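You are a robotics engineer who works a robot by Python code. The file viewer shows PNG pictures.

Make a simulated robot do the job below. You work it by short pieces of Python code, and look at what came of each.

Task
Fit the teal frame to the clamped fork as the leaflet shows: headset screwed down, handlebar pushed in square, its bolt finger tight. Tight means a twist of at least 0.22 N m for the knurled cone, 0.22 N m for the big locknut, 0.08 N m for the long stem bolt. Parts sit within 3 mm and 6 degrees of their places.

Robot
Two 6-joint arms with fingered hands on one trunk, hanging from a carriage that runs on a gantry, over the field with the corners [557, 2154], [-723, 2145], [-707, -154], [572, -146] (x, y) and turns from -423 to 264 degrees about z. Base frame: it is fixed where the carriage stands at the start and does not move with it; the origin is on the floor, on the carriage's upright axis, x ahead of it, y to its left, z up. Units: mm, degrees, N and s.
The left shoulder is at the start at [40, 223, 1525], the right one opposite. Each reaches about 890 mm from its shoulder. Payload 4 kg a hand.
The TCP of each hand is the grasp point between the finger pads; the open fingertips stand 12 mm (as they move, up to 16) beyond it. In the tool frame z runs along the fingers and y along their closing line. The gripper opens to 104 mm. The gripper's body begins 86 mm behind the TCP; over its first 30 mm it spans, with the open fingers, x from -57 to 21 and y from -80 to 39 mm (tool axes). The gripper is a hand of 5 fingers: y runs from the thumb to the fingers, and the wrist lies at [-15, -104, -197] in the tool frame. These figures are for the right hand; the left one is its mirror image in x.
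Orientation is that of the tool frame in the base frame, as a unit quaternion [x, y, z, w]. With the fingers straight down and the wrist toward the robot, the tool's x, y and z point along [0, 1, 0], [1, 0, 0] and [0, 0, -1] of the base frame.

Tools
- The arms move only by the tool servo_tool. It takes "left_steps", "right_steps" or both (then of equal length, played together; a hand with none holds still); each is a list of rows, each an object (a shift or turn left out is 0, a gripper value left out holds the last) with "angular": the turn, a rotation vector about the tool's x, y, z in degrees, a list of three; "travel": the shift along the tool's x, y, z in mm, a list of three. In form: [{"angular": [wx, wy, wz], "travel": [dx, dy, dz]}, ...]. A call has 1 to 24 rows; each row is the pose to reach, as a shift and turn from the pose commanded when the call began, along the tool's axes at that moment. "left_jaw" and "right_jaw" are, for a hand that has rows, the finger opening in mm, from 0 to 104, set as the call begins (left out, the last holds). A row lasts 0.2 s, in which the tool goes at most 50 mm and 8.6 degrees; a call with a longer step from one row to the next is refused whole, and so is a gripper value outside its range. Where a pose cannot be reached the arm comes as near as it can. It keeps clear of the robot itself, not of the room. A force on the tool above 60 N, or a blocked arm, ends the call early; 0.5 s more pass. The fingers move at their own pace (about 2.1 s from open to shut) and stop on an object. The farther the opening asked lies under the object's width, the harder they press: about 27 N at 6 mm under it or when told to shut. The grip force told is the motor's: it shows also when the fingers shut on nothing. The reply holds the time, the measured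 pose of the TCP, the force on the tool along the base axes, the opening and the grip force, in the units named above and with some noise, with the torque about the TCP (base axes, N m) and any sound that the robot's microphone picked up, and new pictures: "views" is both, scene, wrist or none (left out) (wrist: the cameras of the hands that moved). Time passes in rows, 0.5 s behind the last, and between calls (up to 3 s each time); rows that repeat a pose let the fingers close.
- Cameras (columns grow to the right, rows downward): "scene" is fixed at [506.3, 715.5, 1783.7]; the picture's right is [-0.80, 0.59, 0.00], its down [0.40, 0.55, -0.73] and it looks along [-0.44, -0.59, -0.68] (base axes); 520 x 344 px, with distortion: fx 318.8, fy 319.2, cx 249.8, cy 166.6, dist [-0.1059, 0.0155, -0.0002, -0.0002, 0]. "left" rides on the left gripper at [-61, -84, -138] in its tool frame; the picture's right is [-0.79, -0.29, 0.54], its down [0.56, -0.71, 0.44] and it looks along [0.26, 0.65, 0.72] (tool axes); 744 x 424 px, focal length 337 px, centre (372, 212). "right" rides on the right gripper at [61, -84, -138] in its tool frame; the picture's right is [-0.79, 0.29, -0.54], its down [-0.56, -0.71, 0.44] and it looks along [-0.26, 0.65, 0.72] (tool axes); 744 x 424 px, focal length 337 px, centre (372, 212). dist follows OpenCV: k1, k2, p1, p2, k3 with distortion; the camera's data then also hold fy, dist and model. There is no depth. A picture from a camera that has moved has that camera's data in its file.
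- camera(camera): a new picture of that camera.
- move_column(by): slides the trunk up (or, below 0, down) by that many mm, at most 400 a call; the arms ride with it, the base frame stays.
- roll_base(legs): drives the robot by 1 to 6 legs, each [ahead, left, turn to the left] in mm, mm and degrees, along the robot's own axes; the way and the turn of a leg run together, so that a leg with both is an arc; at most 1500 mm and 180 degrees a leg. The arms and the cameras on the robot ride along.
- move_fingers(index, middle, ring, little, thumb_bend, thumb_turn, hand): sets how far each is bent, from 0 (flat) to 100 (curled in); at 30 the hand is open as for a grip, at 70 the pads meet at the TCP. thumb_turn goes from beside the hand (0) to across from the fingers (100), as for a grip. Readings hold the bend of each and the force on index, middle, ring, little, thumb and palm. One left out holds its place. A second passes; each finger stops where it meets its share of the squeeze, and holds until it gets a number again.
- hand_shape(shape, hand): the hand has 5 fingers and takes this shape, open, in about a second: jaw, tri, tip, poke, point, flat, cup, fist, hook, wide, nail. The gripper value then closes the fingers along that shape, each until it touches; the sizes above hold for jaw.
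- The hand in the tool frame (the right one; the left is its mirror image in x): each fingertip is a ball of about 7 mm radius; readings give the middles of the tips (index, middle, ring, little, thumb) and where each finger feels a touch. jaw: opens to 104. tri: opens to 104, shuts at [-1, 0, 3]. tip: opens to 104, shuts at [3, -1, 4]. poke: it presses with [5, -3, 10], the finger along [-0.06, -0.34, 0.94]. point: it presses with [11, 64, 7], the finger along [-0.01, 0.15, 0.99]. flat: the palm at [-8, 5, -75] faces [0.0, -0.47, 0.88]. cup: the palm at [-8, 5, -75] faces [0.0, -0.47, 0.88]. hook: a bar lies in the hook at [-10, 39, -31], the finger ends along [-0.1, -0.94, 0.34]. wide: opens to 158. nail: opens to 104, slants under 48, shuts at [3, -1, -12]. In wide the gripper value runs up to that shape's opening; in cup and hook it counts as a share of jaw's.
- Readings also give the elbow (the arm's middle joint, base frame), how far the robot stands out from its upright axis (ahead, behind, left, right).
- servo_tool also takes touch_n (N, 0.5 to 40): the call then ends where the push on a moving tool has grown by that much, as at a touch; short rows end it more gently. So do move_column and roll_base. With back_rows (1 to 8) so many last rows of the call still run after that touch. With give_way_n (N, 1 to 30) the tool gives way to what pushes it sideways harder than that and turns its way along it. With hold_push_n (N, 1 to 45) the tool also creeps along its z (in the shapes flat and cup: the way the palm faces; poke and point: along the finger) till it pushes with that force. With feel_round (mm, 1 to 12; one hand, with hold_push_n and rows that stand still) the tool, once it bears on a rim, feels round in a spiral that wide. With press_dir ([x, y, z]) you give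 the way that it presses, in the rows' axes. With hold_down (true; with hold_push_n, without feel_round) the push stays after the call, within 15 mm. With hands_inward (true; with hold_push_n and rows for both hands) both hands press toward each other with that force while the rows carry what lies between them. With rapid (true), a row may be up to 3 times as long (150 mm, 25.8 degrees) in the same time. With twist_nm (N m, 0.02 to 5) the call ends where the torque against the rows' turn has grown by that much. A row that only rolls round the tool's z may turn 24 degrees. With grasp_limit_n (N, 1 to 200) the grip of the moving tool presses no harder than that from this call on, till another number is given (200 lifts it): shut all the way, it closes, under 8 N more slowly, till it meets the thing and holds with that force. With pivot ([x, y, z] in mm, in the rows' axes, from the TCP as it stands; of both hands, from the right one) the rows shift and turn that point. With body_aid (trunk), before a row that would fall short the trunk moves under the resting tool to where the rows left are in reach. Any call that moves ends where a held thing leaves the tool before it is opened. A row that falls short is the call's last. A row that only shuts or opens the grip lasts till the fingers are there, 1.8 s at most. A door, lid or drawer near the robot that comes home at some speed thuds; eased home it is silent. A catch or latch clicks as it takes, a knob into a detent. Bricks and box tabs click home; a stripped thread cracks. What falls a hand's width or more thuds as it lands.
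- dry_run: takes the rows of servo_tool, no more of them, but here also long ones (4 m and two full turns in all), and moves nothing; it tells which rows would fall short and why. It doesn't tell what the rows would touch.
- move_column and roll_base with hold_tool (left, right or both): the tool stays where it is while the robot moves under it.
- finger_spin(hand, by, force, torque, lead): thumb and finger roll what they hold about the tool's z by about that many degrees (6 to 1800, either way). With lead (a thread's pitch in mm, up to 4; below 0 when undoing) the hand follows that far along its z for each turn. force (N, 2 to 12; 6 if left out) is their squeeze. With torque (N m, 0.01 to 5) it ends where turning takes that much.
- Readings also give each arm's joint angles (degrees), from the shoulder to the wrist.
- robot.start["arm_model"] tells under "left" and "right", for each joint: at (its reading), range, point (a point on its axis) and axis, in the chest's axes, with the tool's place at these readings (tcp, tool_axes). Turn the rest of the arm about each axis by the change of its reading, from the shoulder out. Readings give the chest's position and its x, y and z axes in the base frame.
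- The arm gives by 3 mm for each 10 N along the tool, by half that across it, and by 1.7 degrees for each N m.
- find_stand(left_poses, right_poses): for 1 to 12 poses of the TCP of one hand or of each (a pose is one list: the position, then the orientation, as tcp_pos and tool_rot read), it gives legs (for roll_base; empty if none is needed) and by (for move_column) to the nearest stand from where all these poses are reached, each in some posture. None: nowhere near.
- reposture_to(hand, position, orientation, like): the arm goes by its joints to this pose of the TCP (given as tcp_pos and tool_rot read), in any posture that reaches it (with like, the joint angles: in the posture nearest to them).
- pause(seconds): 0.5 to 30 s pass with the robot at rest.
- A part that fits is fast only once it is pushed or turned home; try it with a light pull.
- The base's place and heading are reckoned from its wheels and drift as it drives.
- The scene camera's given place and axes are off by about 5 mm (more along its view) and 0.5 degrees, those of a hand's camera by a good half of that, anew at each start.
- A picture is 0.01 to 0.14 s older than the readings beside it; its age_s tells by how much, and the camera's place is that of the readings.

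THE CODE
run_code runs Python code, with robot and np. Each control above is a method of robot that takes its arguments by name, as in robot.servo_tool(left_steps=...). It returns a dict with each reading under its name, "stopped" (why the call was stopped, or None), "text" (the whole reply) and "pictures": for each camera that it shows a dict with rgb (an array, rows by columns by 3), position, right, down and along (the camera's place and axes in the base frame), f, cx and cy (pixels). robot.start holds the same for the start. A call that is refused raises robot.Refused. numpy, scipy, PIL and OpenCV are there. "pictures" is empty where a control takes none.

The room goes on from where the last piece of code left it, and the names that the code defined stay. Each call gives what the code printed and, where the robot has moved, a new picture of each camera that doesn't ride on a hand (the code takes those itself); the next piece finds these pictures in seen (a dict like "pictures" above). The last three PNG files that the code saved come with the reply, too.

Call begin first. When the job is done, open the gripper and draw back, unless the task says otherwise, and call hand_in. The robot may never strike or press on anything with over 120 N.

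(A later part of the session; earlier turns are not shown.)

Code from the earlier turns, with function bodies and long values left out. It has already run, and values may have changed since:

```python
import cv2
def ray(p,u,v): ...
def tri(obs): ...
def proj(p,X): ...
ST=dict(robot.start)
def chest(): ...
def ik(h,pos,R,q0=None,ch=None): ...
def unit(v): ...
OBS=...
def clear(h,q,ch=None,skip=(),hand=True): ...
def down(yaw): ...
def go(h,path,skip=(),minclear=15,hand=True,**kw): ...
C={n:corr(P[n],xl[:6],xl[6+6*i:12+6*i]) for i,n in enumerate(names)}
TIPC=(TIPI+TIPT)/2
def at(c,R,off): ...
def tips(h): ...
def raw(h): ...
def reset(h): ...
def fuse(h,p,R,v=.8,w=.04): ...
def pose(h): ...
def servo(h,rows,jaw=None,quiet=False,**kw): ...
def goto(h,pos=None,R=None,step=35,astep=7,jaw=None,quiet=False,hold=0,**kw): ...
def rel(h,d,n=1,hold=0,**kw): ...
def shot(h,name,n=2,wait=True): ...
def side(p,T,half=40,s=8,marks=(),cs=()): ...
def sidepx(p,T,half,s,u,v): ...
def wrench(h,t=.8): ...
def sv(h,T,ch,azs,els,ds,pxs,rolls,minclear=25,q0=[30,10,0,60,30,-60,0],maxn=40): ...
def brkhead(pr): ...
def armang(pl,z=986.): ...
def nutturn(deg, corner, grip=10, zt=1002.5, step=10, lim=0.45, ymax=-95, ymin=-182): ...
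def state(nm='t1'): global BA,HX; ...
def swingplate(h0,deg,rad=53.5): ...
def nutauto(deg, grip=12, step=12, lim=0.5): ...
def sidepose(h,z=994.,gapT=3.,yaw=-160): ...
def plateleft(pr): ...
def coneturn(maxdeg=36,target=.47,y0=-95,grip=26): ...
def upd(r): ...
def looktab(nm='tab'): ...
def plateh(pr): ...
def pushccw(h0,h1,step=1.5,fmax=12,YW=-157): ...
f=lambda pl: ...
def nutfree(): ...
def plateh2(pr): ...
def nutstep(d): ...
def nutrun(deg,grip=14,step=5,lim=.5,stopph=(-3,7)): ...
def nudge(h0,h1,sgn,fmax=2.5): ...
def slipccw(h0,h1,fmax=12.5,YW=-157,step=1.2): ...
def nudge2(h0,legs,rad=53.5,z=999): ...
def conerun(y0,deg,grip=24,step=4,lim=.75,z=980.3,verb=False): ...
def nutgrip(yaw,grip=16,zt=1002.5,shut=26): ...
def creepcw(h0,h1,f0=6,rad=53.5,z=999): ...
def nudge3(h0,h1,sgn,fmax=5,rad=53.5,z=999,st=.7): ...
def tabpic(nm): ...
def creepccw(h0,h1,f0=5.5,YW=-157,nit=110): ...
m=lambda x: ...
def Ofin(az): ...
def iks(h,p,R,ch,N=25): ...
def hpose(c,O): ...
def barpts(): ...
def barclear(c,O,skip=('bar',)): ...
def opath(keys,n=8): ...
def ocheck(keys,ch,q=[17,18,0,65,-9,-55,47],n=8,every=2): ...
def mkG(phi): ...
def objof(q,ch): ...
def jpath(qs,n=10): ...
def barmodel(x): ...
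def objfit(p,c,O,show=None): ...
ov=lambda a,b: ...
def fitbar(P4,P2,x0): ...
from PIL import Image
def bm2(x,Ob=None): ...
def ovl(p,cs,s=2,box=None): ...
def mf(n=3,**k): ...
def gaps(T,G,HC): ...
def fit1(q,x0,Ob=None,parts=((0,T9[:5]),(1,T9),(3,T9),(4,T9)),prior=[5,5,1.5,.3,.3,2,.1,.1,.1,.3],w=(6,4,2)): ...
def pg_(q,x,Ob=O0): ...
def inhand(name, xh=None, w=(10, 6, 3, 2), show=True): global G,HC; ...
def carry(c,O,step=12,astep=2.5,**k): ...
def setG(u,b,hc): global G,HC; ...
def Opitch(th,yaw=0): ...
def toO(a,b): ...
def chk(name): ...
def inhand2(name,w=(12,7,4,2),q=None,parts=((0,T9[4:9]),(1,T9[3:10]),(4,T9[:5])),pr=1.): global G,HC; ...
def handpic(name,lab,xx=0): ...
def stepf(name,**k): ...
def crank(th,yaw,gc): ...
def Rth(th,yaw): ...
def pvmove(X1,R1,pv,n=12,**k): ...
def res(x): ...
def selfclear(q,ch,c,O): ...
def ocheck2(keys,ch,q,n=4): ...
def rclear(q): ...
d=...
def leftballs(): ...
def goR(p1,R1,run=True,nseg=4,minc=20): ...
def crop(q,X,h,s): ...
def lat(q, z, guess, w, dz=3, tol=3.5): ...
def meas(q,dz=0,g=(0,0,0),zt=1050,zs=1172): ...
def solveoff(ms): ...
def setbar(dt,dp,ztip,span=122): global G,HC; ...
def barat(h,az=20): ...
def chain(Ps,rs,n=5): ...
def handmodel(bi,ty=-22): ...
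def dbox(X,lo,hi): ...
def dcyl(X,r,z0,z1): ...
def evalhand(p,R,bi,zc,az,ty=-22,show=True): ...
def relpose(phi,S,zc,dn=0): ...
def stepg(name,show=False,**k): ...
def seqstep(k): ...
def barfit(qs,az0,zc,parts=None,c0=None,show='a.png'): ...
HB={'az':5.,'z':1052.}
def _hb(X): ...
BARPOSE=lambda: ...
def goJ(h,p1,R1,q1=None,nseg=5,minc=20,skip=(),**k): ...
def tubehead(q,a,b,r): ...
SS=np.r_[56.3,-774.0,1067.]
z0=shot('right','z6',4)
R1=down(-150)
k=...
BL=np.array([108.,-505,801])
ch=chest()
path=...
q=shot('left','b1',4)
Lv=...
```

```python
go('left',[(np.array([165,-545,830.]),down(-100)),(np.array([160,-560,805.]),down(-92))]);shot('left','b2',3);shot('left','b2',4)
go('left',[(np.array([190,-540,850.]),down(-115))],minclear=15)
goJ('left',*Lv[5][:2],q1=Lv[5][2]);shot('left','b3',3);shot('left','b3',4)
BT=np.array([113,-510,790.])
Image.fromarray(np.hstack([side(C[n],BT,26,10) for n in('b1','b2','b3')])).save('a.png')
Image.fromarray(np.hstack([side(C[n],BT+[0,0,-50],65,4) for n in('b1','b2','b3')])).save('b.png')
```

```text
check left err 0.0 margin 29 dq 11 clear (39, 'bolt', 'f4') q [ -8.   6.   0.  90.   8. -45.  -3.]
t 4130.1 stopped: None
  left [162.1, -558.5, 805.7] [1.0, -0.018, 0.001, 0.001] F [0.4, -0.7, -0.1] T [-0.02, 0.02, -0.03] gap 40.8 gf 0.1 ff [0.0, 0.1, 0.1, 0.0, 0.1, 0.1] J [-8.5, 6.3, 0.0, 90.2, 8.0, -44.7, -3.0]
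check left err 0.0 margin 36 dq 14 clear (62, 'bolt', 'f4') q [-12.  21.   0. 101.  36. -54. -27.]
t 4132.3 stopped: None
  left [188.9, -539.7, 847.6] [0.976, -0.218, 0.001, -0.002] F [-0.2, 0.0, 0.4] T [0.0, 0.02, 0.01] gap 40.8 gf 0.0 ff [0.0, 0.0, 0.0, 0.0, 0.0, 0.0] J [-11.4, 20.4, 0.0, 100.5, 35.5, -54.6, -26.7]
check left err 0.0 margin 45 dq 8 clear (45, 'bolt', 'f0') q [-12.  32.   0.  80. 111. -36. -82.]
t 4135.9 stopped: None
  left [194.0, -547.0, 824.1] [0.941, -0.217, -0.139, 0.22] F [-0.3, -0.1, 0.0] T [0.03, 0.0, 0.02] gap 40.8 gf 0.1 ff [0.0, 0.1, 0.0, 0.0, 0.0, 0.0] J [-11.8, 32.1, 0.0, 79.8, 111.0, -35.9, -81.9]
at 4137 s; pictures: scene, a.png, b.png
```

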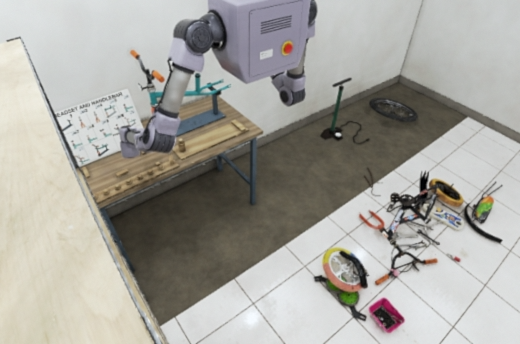

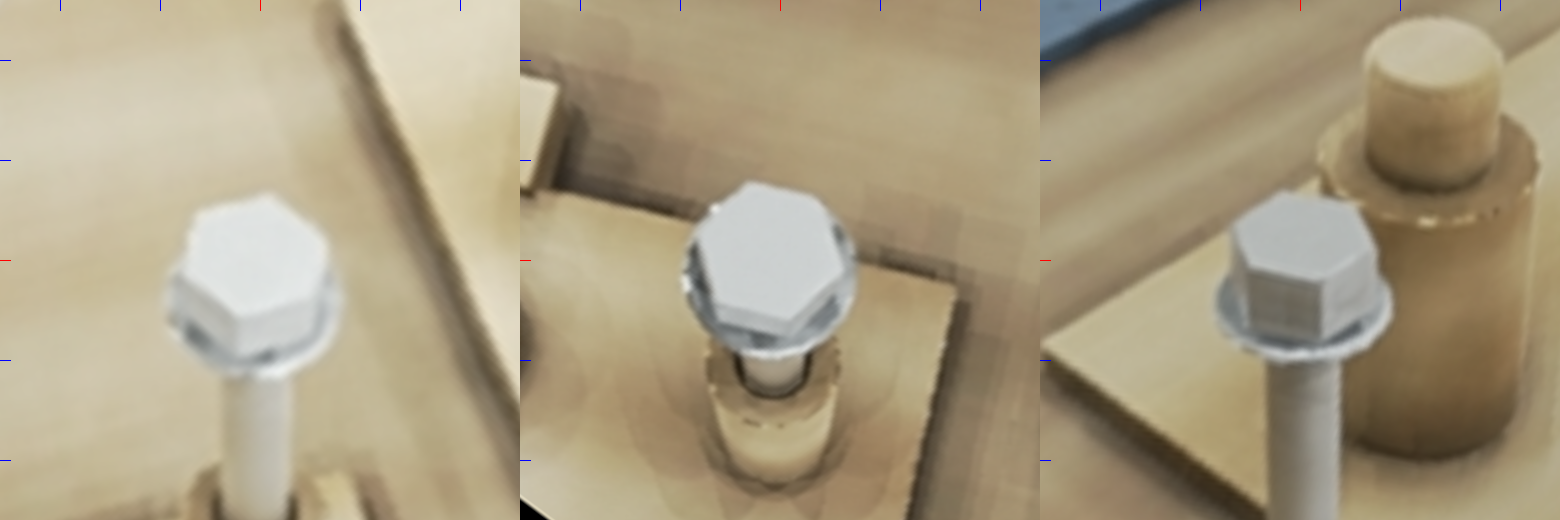

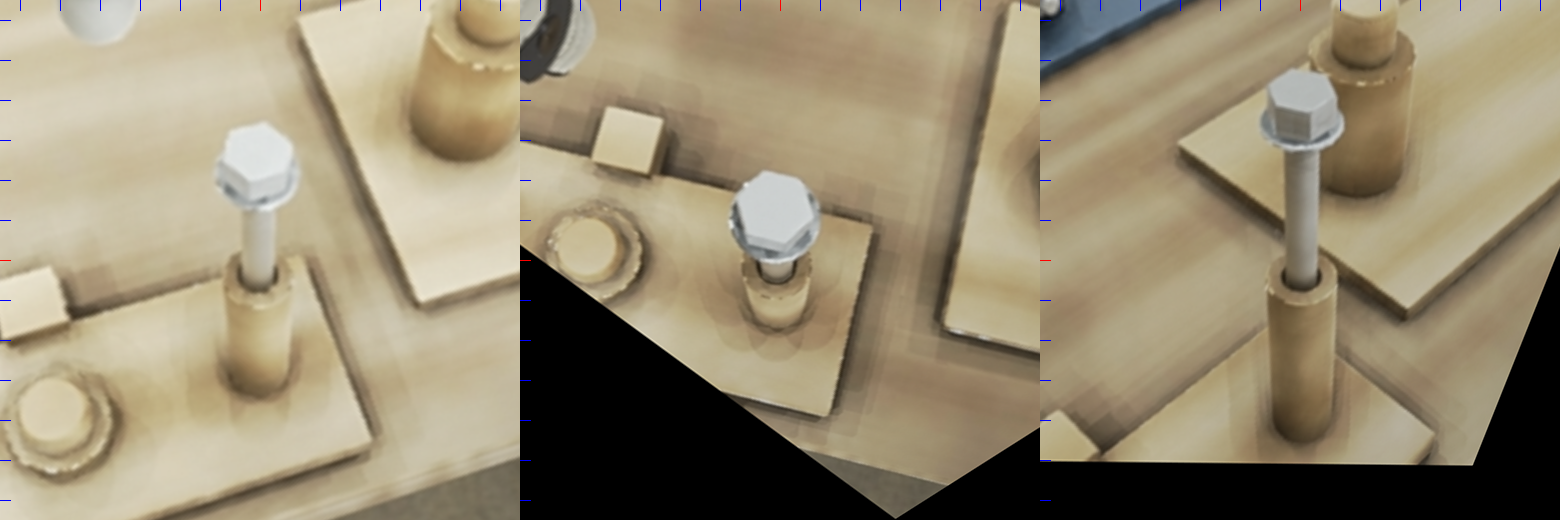

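```python
BH,e=tri([(C[n],*sidepx(C[n],BT,26,10,*uv)) for n,uv in (('b1',(256,256)),('b2',(250,252)),('b3',(264,235)))]);print(BH.round(1),e)
BF,e=tri([(C[n],*sidepx(C[n],BT,26,10,*uv)) for n,uv in (('b1',(254,300)),('b2',(250,277)),('b3',(265,302)))]);print(BF.round(1),e)
BO,e=tri([(C[n],*sidepx(C[n],BT+[0,0,-50],65,4,*uv)) for n,uv in (('b1',(259,281)),('b2',(257,272)),('b3',(262,279)))]);print(BO.round(1),e)
BB,e=tri([(C[n],*sidepx(C[n],BT+[0,0,-50],65,4,*uv)) for n,uv in (('b1',(260,366)),('b2',(258,300)),('b3',(263,417)))]);print(BB.round(1),e)
goJ('left',np.array([160,-520,860.]),down(-130),q1=[-12,20,0,100,40,-57,-45])
upd(robot.hand_shape(shape='tri',hand='left'))
for g in (30,16,8,4):
    servo('left',[{}]*4,jaw=g,quiet=True,grasp_limit_n=6);Ts=[]
    for k in range(3): upd(robot.pause(seconds=.5));Ts.append(ST['left_fingertips'])
    print(g,ST['left_finger_gap'],np.mean(Ts,0)[[0,1,4]].round(1).tolist())
servo('left',[{}]*4,jaw=30,quiet=True)
```

```text
[ 113.8 -509.   793.9] [0.6, 0.6, 0.3]
[ 113.9 -508.7  785.6] [0.5, 0.4, 0.3]
[ 113.7 -507.9  734.2] [0.8, 0.5, 0.7]
[ 113.3 -509.1  668.1] [0.2, 0.7, 0.5]
check left err 0.0 margin 39 dq 7 clear (33, 'bolt', 'f0') q [-13.  21.   0. 105.  43. -62. -40.]
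t 4140.9 stopped: None
  left [161.1, -521.4, 860.6] [0.94, -0.342, 0.001, 0.001] F [-0.2, 0.4, 0.8] T [0.0, 0.03, 0.0] gap 40.8 gf 0.1 ff [0.0, 0.0, 0.0, 0.0, 0.0, 0.0] J [-12.4, 21.2, 0.0, 104.9, 43.5, -61.8, -40.4]
30 29.2 [[-7.5, 22.6, 3.3], [10.1, 22.3, 4.1], [-0.2, -23.1, 2.9]]
16 17.3 [[-7.6, 15.1, 4.4], [9.5, 14.9, 3.9], [-0.4, -16.6, 3.6]]
8 9.0 [[-6.3, 12.6, 4.4], [9.8, 10.8, 3.6], [-0.2, -11.3, 2.9]]
4 4.6 [[-6.3, 9.4, 3.9], [10.2, 8.7, 3.3], [-0.8, -10.4, 2.7]]
at 4157 s; pictures: scene
```

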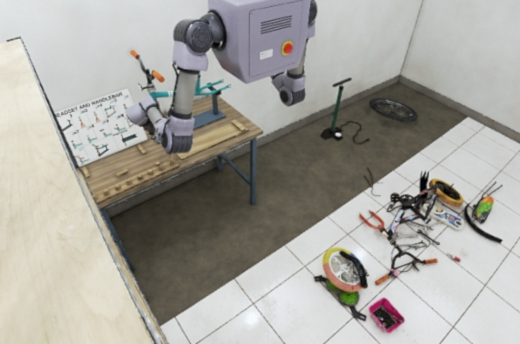

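```python
TRC=np.array([1.8,0.6,3.6]);Rb=down(-135);PB=np.array([113.8,-508.8,773.8])
goto('left',*at(PB+[0,0,55],Rb,TRC),step=12,quiet=True)
for k in range(3):
    upd(robot.pause(seconds=.5));fuse('left',*raw('left'))
goto('left',*at(PB+[0,0,36],Rb,TRC),step=4,quiet=True)
q=shot('left','b4',4);print((pose('left')[0]+Rb@TRC-PB).round(1))
Image.fromarray(side(q,BH,26,12,cs=[(BH,7.4,[0,0,1]),(BF,8.7,[0,0,1])])).save('a.png')
```

```text
[ 0.2  0.1 36.3]
at 4162 s; pictures: scene, a.png
```

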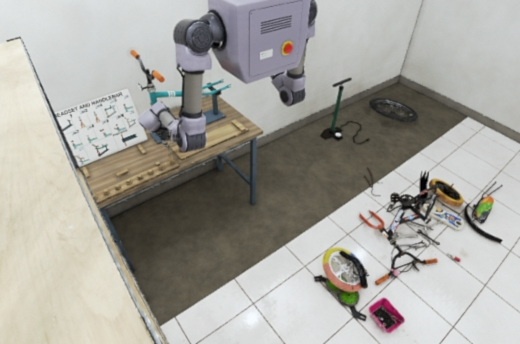

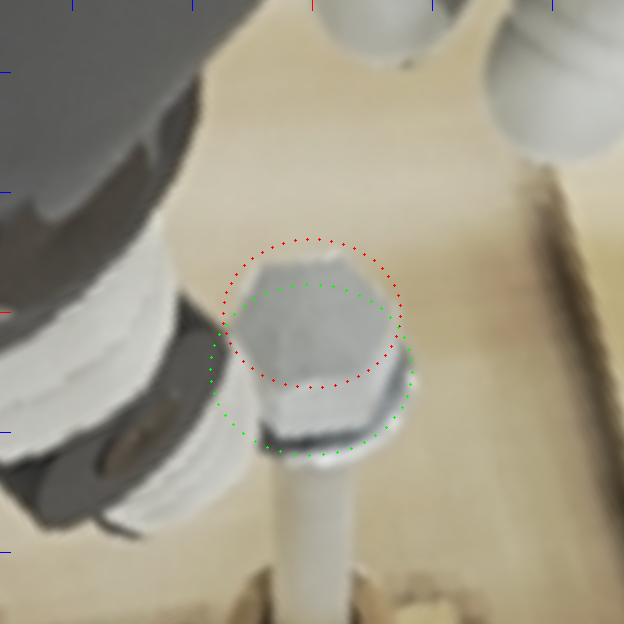

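```python
import inspect
print(pose('left'), PB, TRC)
```

```text
(array([ 113.16, -507.  ,  813.71]), array([[ 0.71, -0.71, -0.  ],
       [-0.71, -0.71, -0.  ],
       [ 0.  ,  0.  , -1.  ]])) [ 113.8 -508.8  773.8] [1.8 0.6 3.6]
at 4162 s; pictures: none, as the robot has not moved
```

```python
print(at(PB,Rb,TRC)[0], pose('left')[0])
r=goto('left',*at(PB+[0,0,18],Rb,TRC),step=3,touch_n=3)
q=shot('left','b5')
print(q['tips'])
im=q['rgb'].copy()
for X in (BH,BH-[0,0,10],BH-[0,0,40]):
    u=proj(q,X)[0];cv2.drawMarker(im,(int(u[0]),int(u[1])),(255,0,0),cv2.MARKER_CROSS,8,1)
from PIL import Image
Image.fromarray(cv2.resize(im,None,fx=2,fy=2,interpolation=cv2.INTER_CUBIC)).save('b5.png')
```

```text
[ 112.95 -507.1   777.4 ] [ 113.16 -507.    813.71]
t 4163.4 stopped: None
  left [112.4, -508.3, 794.0] [0.922, -0.386, -0.001, 0.001] F [0.6, 0.5, 0.1] T [0.01, 0.02, -0.02] gap 30.0 gf 0.1 ff [0.0, 0.0, 0.0, 0.0, 0.0, 0.0] J [-10.3, 11.0, 0.0, 94.7, 40.2, -59.6, -54.1]
   est [ 112.84 -507.35  795.12]
[[  92.27 -518.37  791.23]
 [ 103.91 -530.34  791.73]
 [ 135.85 -520.39  850.71]
 [ 148.99 -530.03  857.01]
 [ 128.88 -491.21  792.49]]
at 4164 s; pictures: scene, b5.png
```

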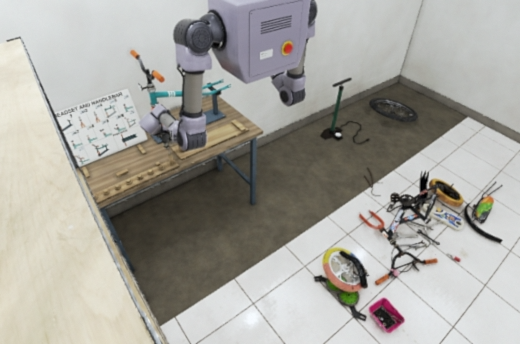

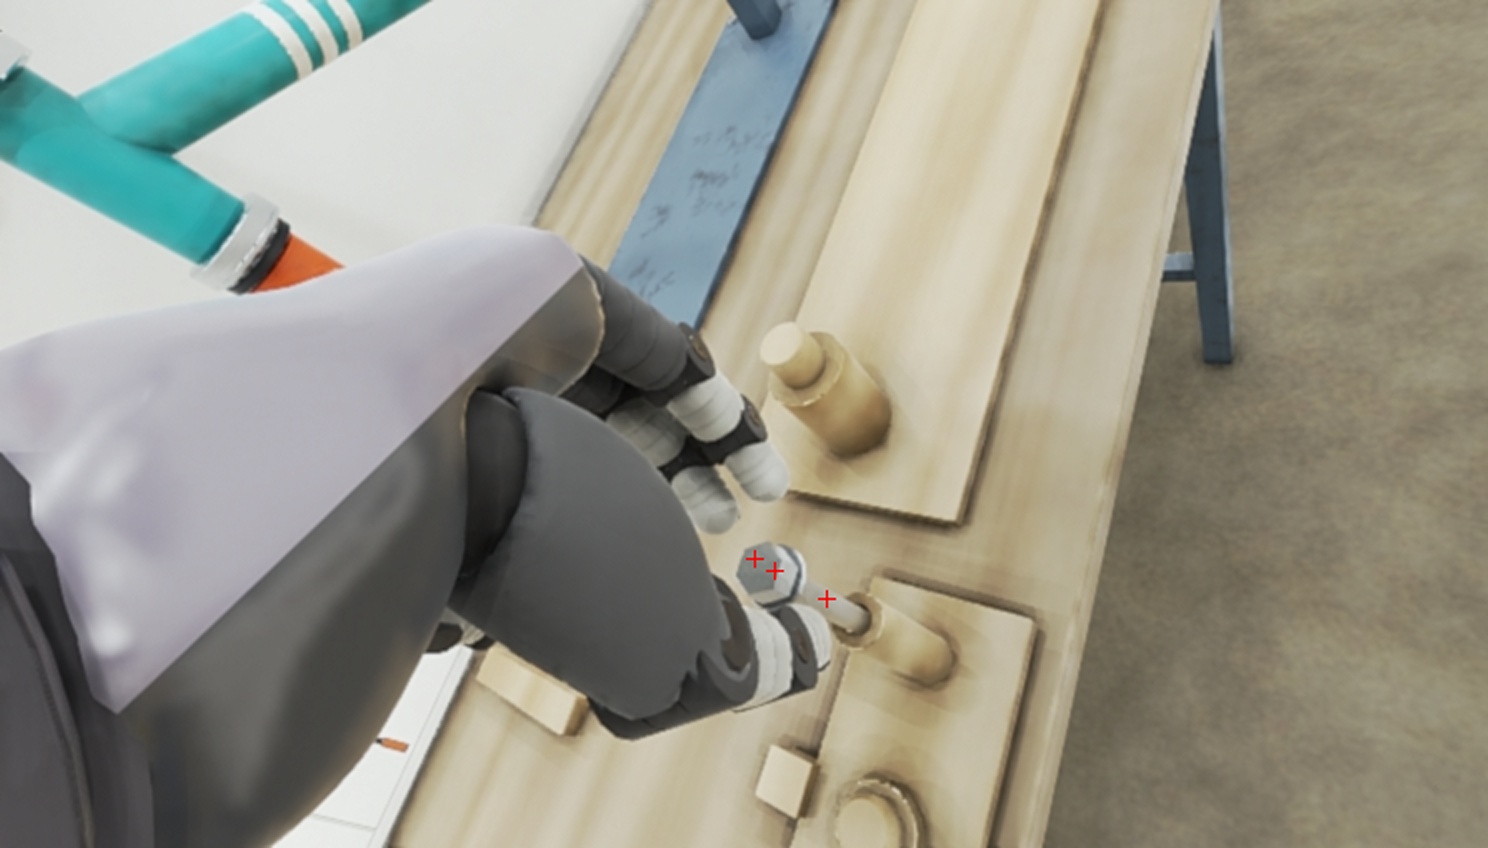

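```python
q=shot('left','b6',n=3)
print(pose('left')[0],raw('left')[0])
ims=[]
for nme in ('b4','b5','b6'):
    q=C[nme]
    ims.append(side(q,BH-[0,0,10],25,10,marks=[BH],cs=[(BH,7.5,[0,0,1]),(BH-[0,0,8.3],8.75,[0,0,1]),([113.8,-508.8,734],7,[0,0,1])]))
Image.fromarray(np.hstack(ims)).save('b6s.png')
```

```text
[ 112.73 -507.44  795.21] [ 112.2 -508.3  794.1]
at 4164 s; pictures: scene, b6s.png
```

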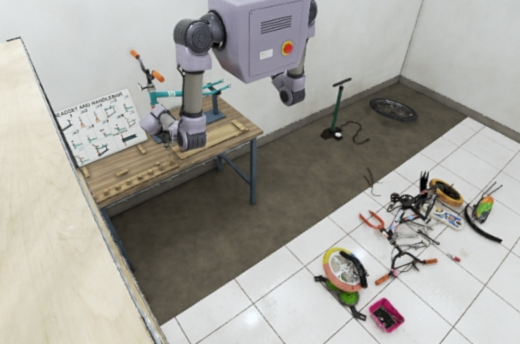

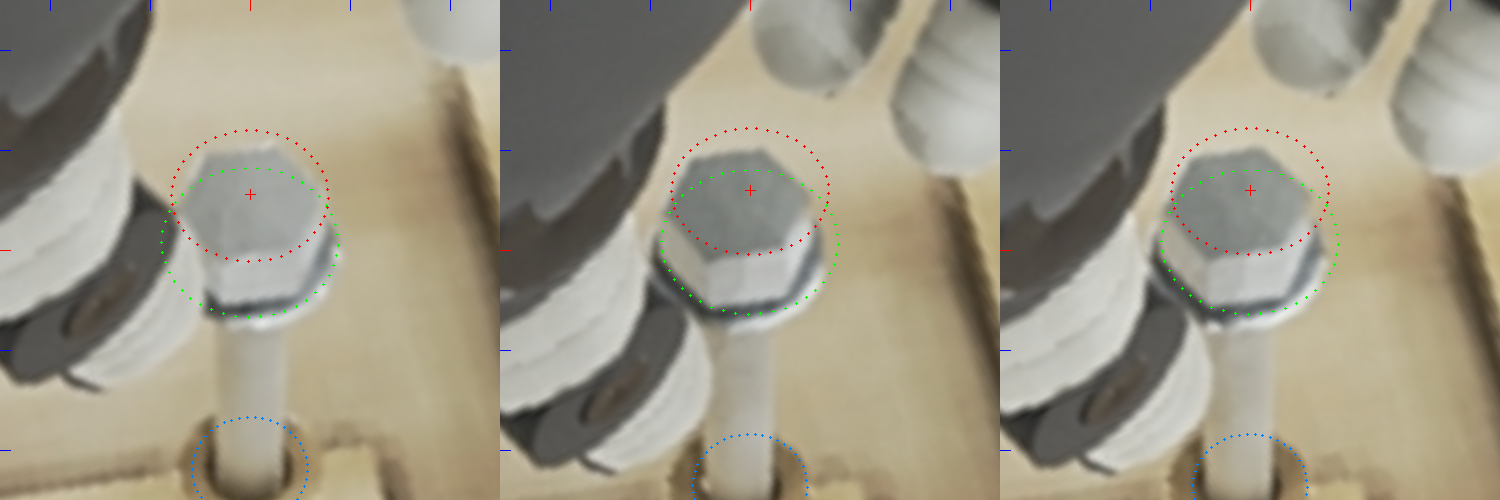

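```python
r=goto('left',*at(PB+[0,0.7,0],Rb,TRC),step=2.5,touch_n=3)
q=shot('left','b7',n=3)
print(pose('left')[0],raw('left')[0]);print(q['tips'])
im=side(q,BH-[0,0,15],35,12,marks=[BH],cs=[(BH,7.5,[0,0,1]),(BH-[0,0,8.3],8.75,[0,0,1]),([113.8,-508.8,734],7,[0,0,1])])
Image.fromarray(im).save('b7s.png')
```

```text
t 4166.4 stopped: None
  left [111.9, -505.9, 777.5] [0.923, -0.385, -0.001, 0.001] F [-0.7, 1.1, 0.6] T [0.01, 0.01, 0.04] gap 30.0 gf 0.1 ff [0.1, 0.1, 0.0, 0.0, 0.0, 0.0] J [-9.6, 10.6, 0.0, 90.9, 41.1, -57.4, -56.5]
   est [ 112.74 -506.3   777.42]
[ 112.61 -506.19  777.38] [ 111.9 -506.1  777.7]
[[  92.16 -517.13  773.4 ]
 [ 103.81 -529.09  773.89]
 [ 135.76 -519.14  832.87]
 [ 148.9  -528.78  839.16]
 [ 128.75 -489.95  774.66]]
at 4167 s; pictures: scene, b7s.png
```

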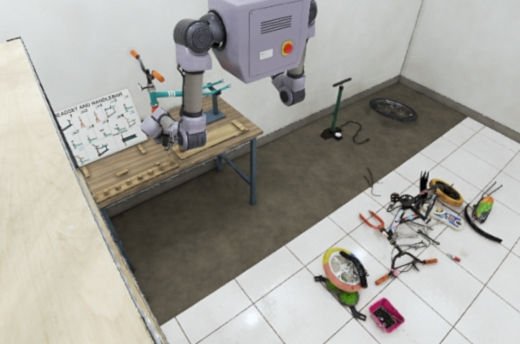

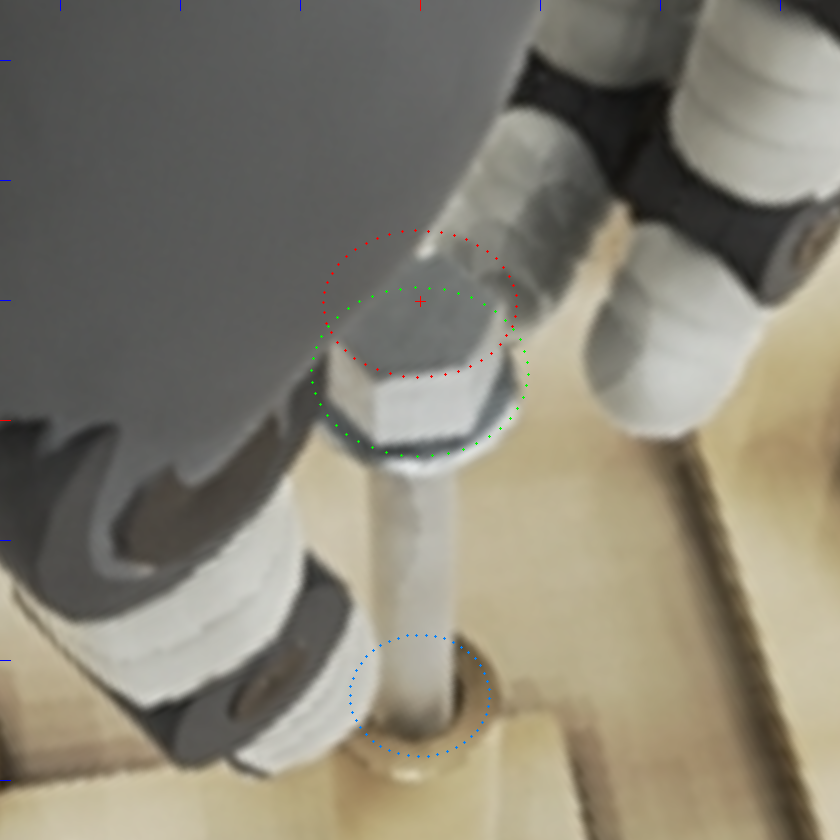

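```python
for j in (18,11):
    r=rel('left',[0,0,0],n=1,hold=3,jaw=j,grasp_limit_n=5)
    print(tips('left')[[0,1,4]])
q=shot('left','b8',n=2)
im=side(q,BH-[0,0,15],35,12,marks=[BH],cs=[(BH,7.5,[0,0,1]),(BH-[0,0,8.3],8.75,[0,0,1]),([113.8,-508.8,734],7,[0,0,1])])
Image.fromarray(im).save('b8s.png')
```

```text
t 4168.9 stopped: None
  left [112.0, -506.0, 777.7] [0.923, -0.385, -0.001, 0.001] F [0.3, 0.9, -0.5] T [0.03, 0.0, 0.0] gap 15.6 gf 0.0 ff [0.0, 0.1, 0.1, 0.1, 0.0, 0.1] J [-9.6, 10.6, 0.0, 91.0, 41.1, -57.4, -56.5]
   est [ 112.61 -506.19  777.38]
[[  97.19 -512.68  773.59]
 [ 108.98 -524.22  773.29]
 [ 125.07 -494.61  774.17]]
t 4170.1 stopped: None
  left [112.0, -506.0, 777.7] [0.923, -0.385, -0.001, 0.001] F [0.0, -0.3, 0.1] T [0.01, 0.03, 0.02] gap 11.9 gf 0.0 ff [0.0, 0.1, 0.0, 0.1, 0.0, 0.1] J [-9.6, 10.6, 0.0, 91.0, 41.1, -57.4, -56.5]
   est [ 112.61 -506.19  777.38]
[[  98.46 -510.84  773.29]
 [ 110.82 -521.82  773.98]
 [ 121.96 -497.16  775.17]]
at 4171 s; pictures: scene, b8s.png
```

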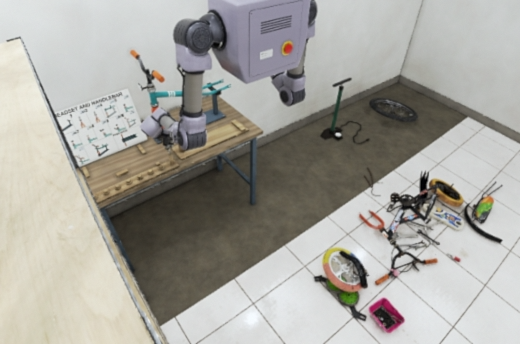

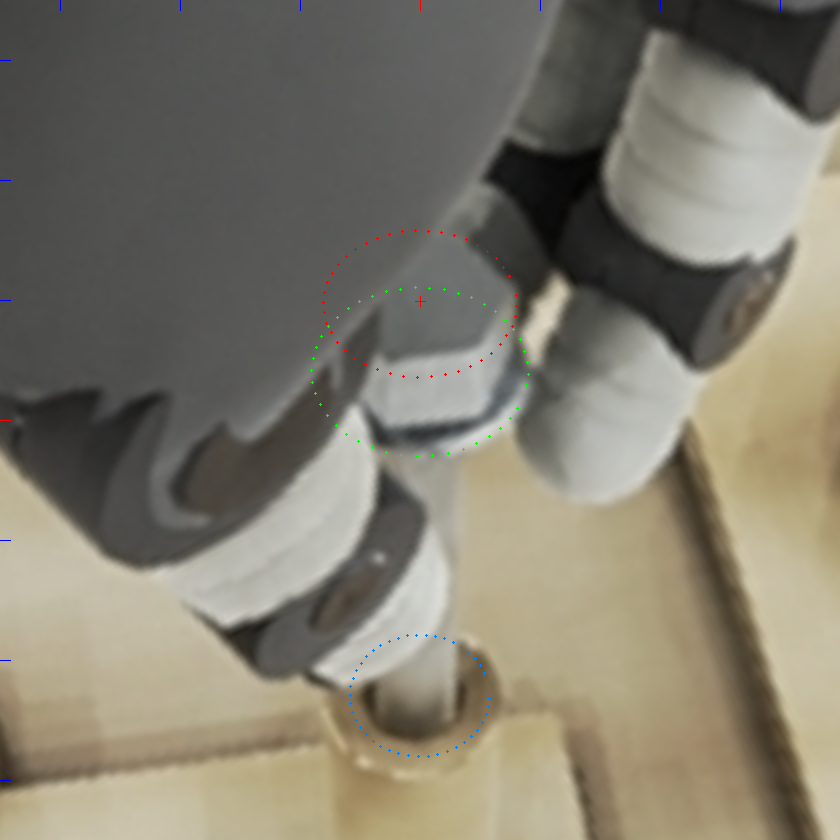

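```python
r=rel('left',[0,0,0],n=1,hold=5,jaw=0,grasp_limit_n=5)
print(tips('left')[[0,1,4]], r.get('left_touch'))
q=shot('left','b9',n=2)
print(ST['left_finger forces'],ST.get('left_touch'),ST['left_finger_gap'])
im=side(q,BH-[0,0,15],35,12,marks=[BH],cs=[(BH,7.5,[0,0,1]),(BH-[0,0,8.3],8.75,[0,0,1]),([113.8,-508.8,734],7,[0,0,1])])
Image.fromarray(im).save('b9s.png')
```

```text
t 4172.8 stopped: None
  left [112.0, -506.2, 777.6] [0.923, -0.385, -0.001, 0.001] F [0.2, -0.9, -0.5] T [-0.03, 0.02, -0.02] gap 2.8 gf 2.8 ff [1.1, 2.7, 0.0, 0.0, 2.9, 0.0] J [-9.6, 10.6, 0.0, 91.0, 41.1, -57.3, -56.6]
   est [ 112.61 -506.19  777.38]
[[ 103.28 -506.89  774.28]
 [ 114.86 -517.79  773.68]
 [ 119.41 -499.84  774.47]] [[-2.2, 8.9, -6.4], [5.9, 3.1, 3.7], None, None, [0.8, -6.2, -6.0]]
[1.1, 2.7, 0.0, 0.0, 2.8, 0.0] [[-1.7, 9.7, -5.8], [6.0, 4.2, 4.2], None, None, [1.3, -5.4, -6.7]] 2.9
at 4173 s; pictures: scene, b9s.png
```

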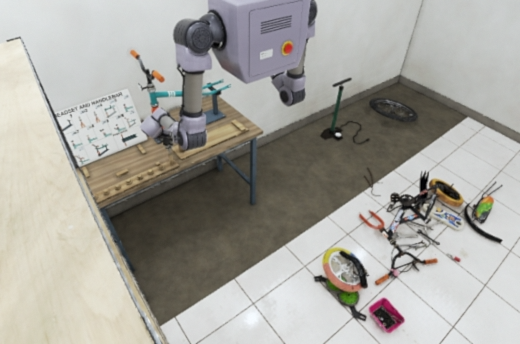

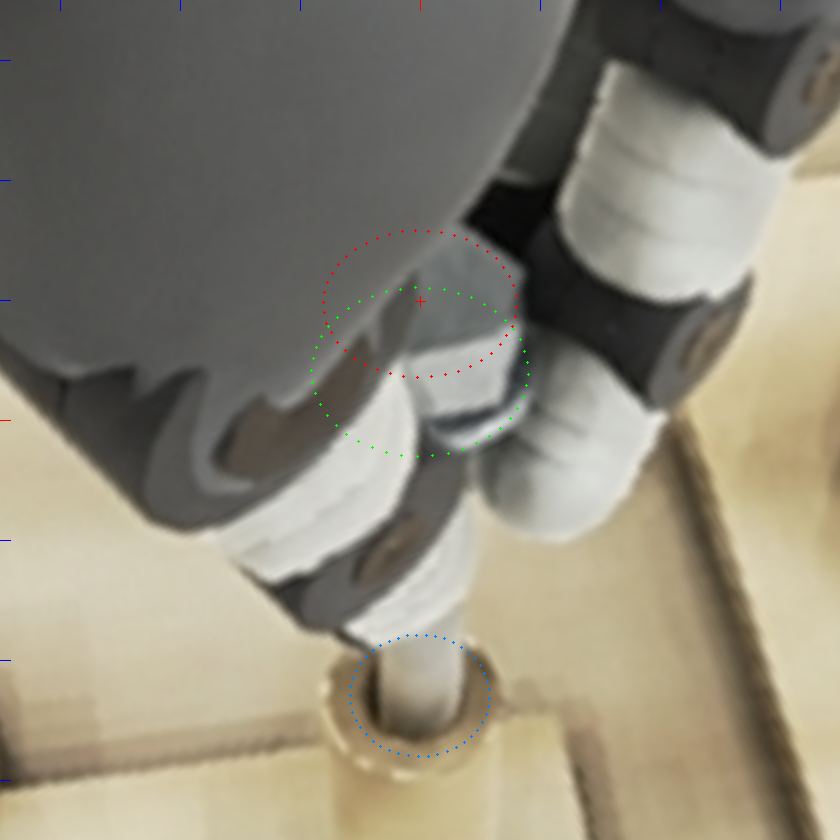

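```python
r=rel('left',[0,0,30],n=10,hold=1,touch_n=4)
print(r.get('left_touch'))
q=shot('left','b10',n=2)
print(ST['left_finger forces'],ST.get('left_touch'),ST['left_finger_gap'])
im=side(q,BH+[0,0,-10],45,10,marks=[BH+[0,0,30]],cs=[(BH+[0,0,30],7.5,[0,0,1]),(BH+[0,0,30-8.3],8.75,[0,0,1]),([113.8,-508.8,734],7,[0,0,1])])
Image.fromarray(im).save('b10s.png')
```

```text
t 4175.7 stopped: None
  left [111.9, -506.9, 807.0] [0.923, -0.385, -0.001, 0.001] F [0.2, 0.2, 0.3] T [-0.08, 0.01, 0.02] gap 0.6 gf 4.9 ff [1.9, 3.8, 0.0, 0.0, 4.2, 0.0] J [-11.2, 11.5, 0.0, 97.5, 39.8, -60.9, -52.5]
   est [ 112.45 -506.35  807.29]
[[-1.6, 7.1, -4.4], [5.8, 3.6, 4.2], None, None, [1.0, -6.2, -6.1]]
[2.0, 3.6, 0.1, 0.0, 4.2, 0.1] [[-2.4, 7.9, -5.7], [6.0, 4.5, 4.6], None, None, [0.9, -6.3, -5.7]] 0.6
at 4176 s; pictures: scene, b10s.png
```

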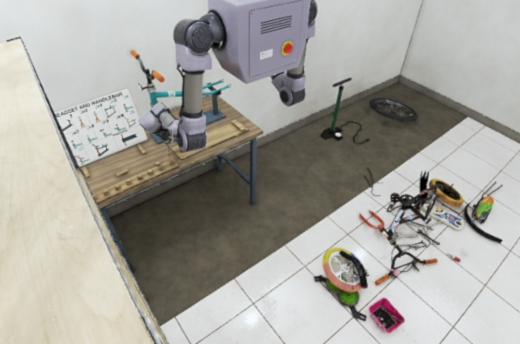

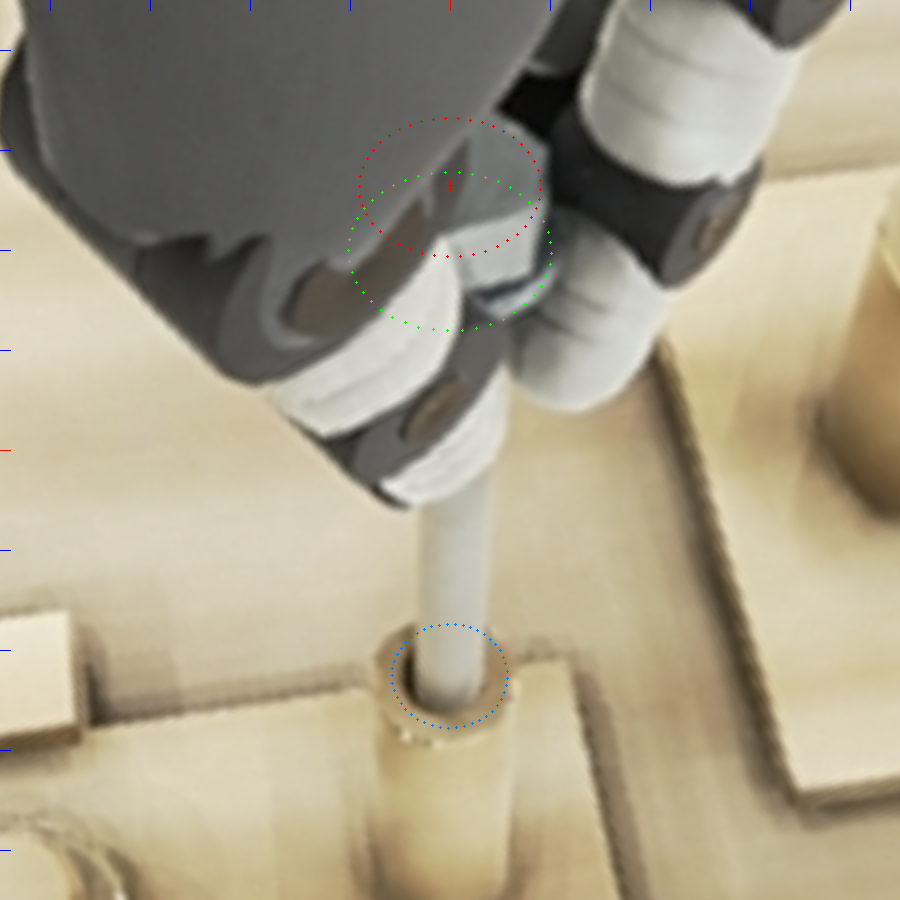

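```python
ims=[]
for k,dz in enumerate((25,25)):
    r=rel('left',[0,0,dz],n=8,hold=1,touch_n=4)
    print(r.get('left_touch'))
    q=shot('left',f'b1{k+1}',n=2)
    print(ST['left_finger forces'],ST.get('left_touch'),ST['left_finger_gap'])
    z=pose('left')[0][2]-777.4
    ims.append(side(q,BH+[0,0,z-55],50,7,marks=[BH+[0,0,z]],cs=[(BH+[0,0,z],7.5,[0,0,1]),(BH+[0,0,z-8.3],8.75,[0,0,1]),([113.8,-508.8,734],7,[0,0,1])]))
Image.fromarray(np.hstack(ims)).save('b11s.png')
```

```text
t 4178.2 stopped: None
  left [111.8, -505.2, 832.4] [0.923, -0.385, 0.0, 0.001] F [0.9, -0.5, 0.0] T [-0.03, 0.03, -0.01] gap 0.5 gf 5.2 ff [2.0, 3.8, 0.0, 0.0, 4.3, 0.0] J [-12.5, 12.5, 0.0, 103.0, 39.2, -63.8, -49.1]
   est [ 112.32 -506.16  832.32]
[[-2.4, 6.8, -6.4], [5.8, 3.7, 3.7], None, None, [1.2, -6.5, -5.4]]
[1.9, 3.8, 0.0, 0.1, 4.2, 0.0] [[-1.4, 6.7, -5.4], [5.7, 4.3, 4.3], None, None, [0.1, -5.8, -6.7]] 0.5
t 4180.9 stopped: None
  left [113.2, -506.2, 856.9] [0.923, -0.385, -0.001, 0.001] F [-0.1, -0.2, 0.4] T [0.0, 0.0, 0.01] gap 0.0 gf 4.8 ff [1.8, 3.1, 0.0, 0.1, 3.8, 0.1] J [-13.1, 13.6, 0.0, 107.6, 38.9, -66.8, -45.8]
   est [ 112.64 -505.93  857.29]
[[-1.9, 6.4, -2.0], [5.7, 3.7, 2.1], None, None, [1.4, -2.9, 0.6]]
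[1.9, 3.1, 0.1, 0.1, 3.8, 0.0] [[-2.2, 6.4, -2.1], [6.0, 4.5, 2.1], None, None, [1.6, -3.2, -0.5]] 0.0
at 4181 s; pictures: scene, b11s.png
```

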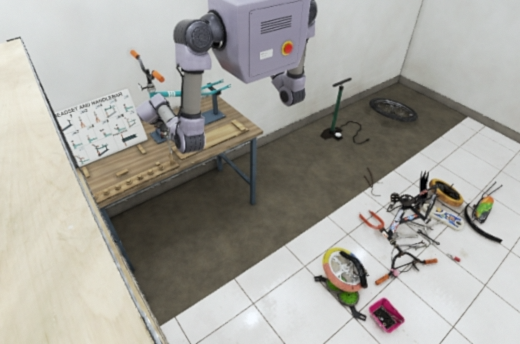

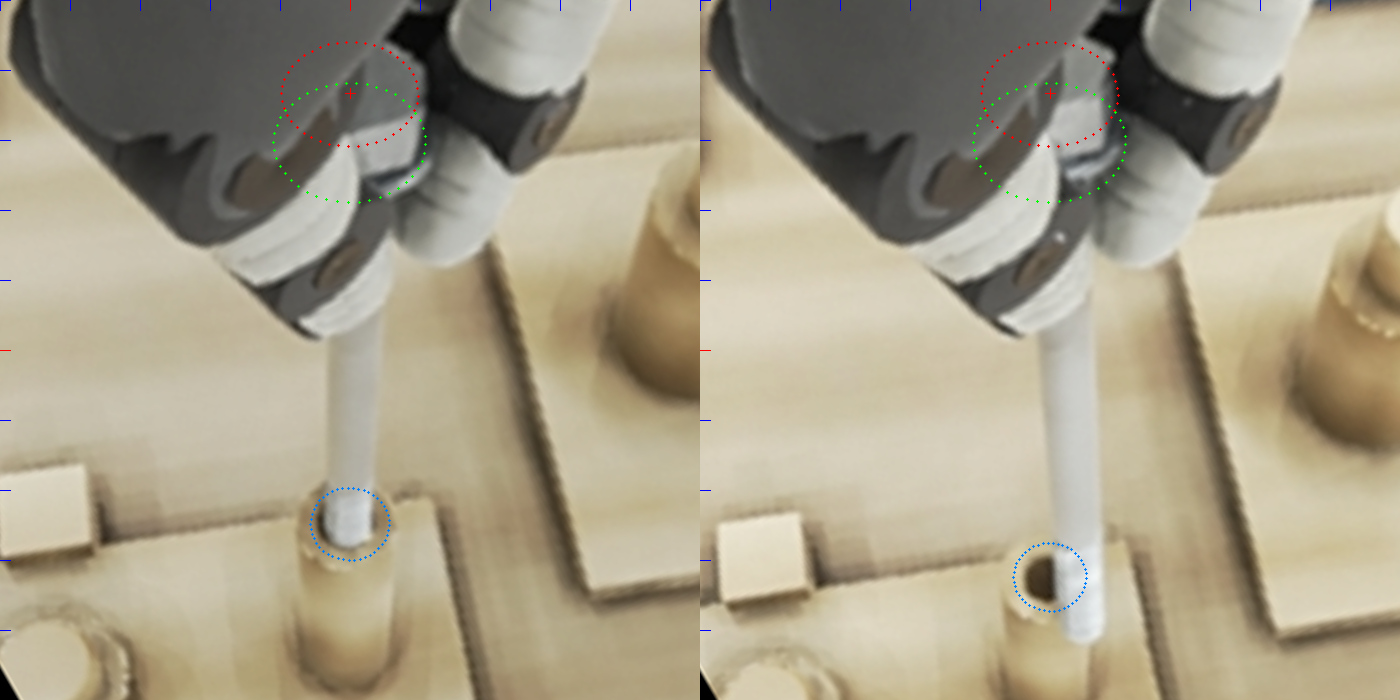

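```python
r=rel('left',[0,0,20],n=5,hold=1,touch_n=4)
q=shot('left','b13',n=3)
p0,R0=pose('left')
print(ST['left_finger forces'],ST.get('left_touch'),ST['left_finger_gap'])
print((q['tips']-p0)@R0)
T=p0+R0@np.array([2,0,55.])
im=side(q,T,50,10)
Image.fromarray(im).save('b13s.png')
Image.fromarray(cv2.resize(q['rgb'],None,fx=2,fy=2,interpolation=cv2.INTER_CUBIC)).save('b13.png')
Tb13=T
```

```text
t 4182.9 stopped: None
  left [112.1, -504.8, 877.5] [0.923, -0.385, -0.001, 0.001] F [1.9, 0.7, -0.5] T [0.02, 0.0, 0.0] gap 0.0 gf 4.7 ff [1.9, 3.0, 0.1, 0.0, 3.6, 0.1] J [-13.7, 14.6, 0.0, 111.5, 38.8, -69.1, -43.2]
   est [ 112.66 -505.64  877.31]
[1.8, 3.0, 0.1, 0.0, 3.6, 0.0] [[-2.5, 5.2, -0.7], [6.1, 3.8, 2.1], None, None, [2.1, -2.9, -0.3]] 0.0
[[ -6.2   6.    2.5]
 [  9.8   6.6   3.7]
 [ 26.4  -5.5 -63.9]
 [ 43.2  -7.8 -69.1]
 [ -0.2  -8.    3.2]]
at 4183 s; pictures: scene, b13s.png, b13.png
```

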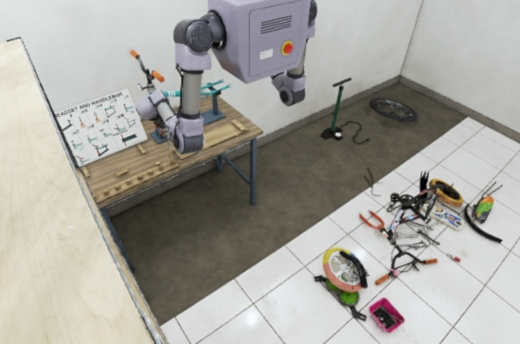

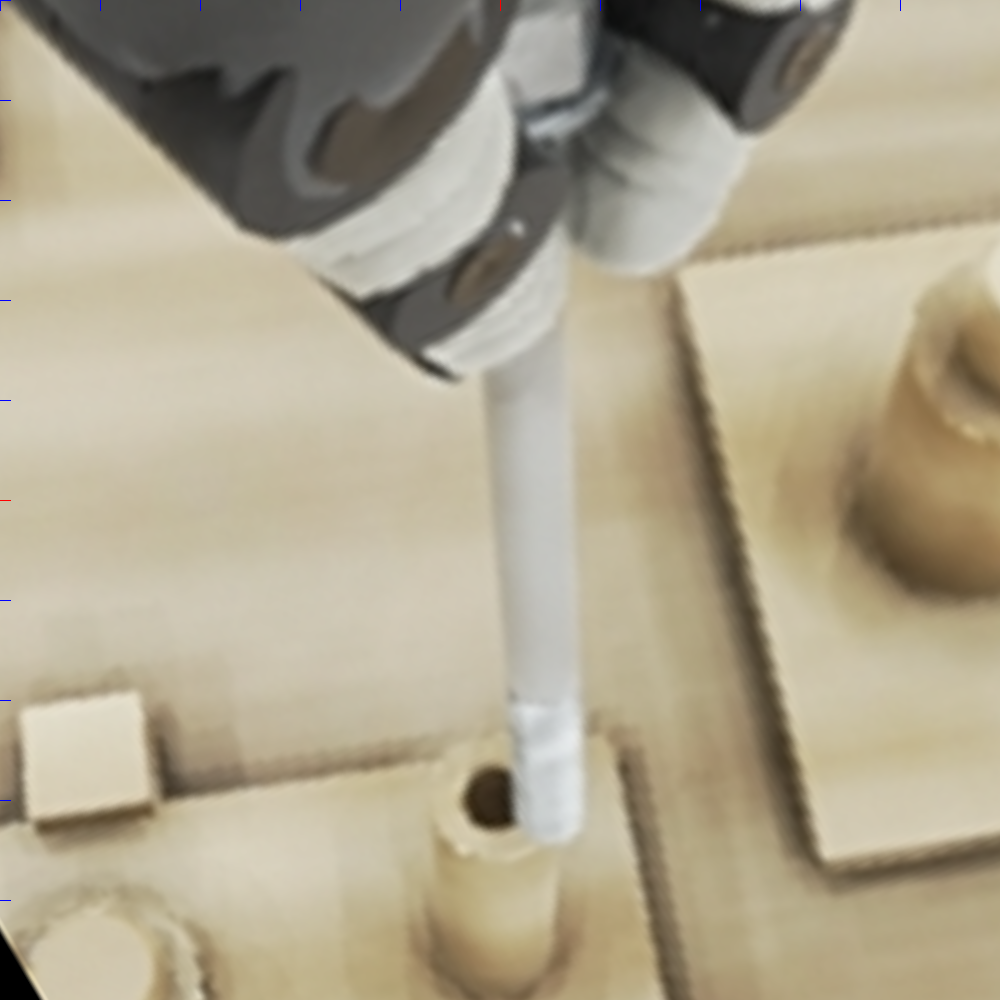

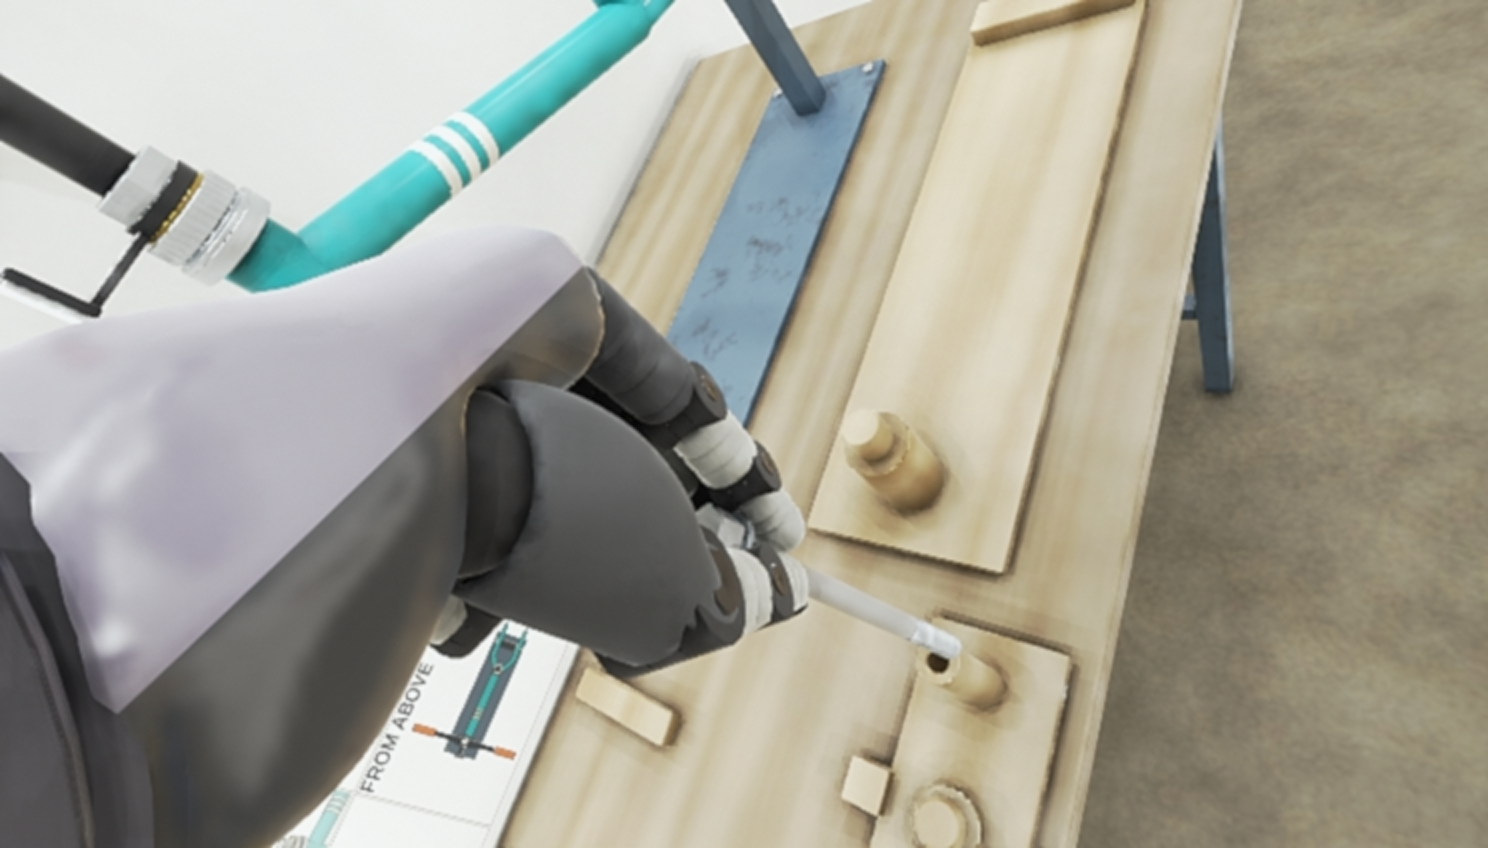

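```python
q=C['b13'];p0,R0=q['tool']
u=sidepx(q,Tb13,50,10,550,815);print(u)
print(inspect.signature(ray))
d=ray(q,u) 
print(d)
```

```text
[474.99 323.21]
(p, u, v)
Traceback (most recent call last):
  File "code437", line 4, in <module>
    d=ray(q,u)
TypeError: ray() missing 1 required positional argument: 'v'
at 4183 s; pictures: none, as the robot has not moved
```

```python
d=ray(q,*u);print(d)
d=d[1] if isinstance(d,tuple) else d
o=(q['position']-p0)@R0;dt=d@R0
top_=np.array([1.8,1.5,-6.5])
for L in (100,110,116,120,125):
    ts=np.linspace(150,350,2001);X=o+ts[:,None]*unit(dt);k=np.argmin(np.abs(np.linalg.norm(X-top_,axis=1)-L)+ (X[:,2]<50)*100)
    a=unit(X[k]-top_);print(L,X[k].round(1),np.degrees(np.arccos(a[2])).round(1))
print(OBS.keys() if isinstance(OBS,dict) else [o_[0] for o_ in OBS])
print(chest(), pose('right'))
```

```text
(array([ 130.29, -403.8 , 1015.88]), array([-0.08, -0.34, -0.94]))
100 [-14.2 -12.8  91.2] 12.4
110 [-12.1  -9.4 102.1] 9.2
116 [-10.8  -7.4 108.5] 7.7
120 [-10.   -6.1 112.7] 6.7
125 [ -8.9  -4.5 117.9] 5.7
dict_keys(['shelf', 'bench', 'wall', 'leaf', 'fork', 'frame', 'bolt', 'rest', 'parts', 'peg', 'brk', 'hb'])
(array([-147.8, -135.6, 1422. ]), array([[ 0.,  1.,  0.],
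       [-1.,  0.,  0.],
       [ 0.,  0.,  1.]])) (array([-225.43, -576.35, 1171.46]), array([[ 0.48,  0.02,  0.88],
       [ 0.28, -0.95, -0.13],
       [ 0.83,  0.31, -0.46]]))
at 4183 s; pictures: none, as the robot has not moved
```

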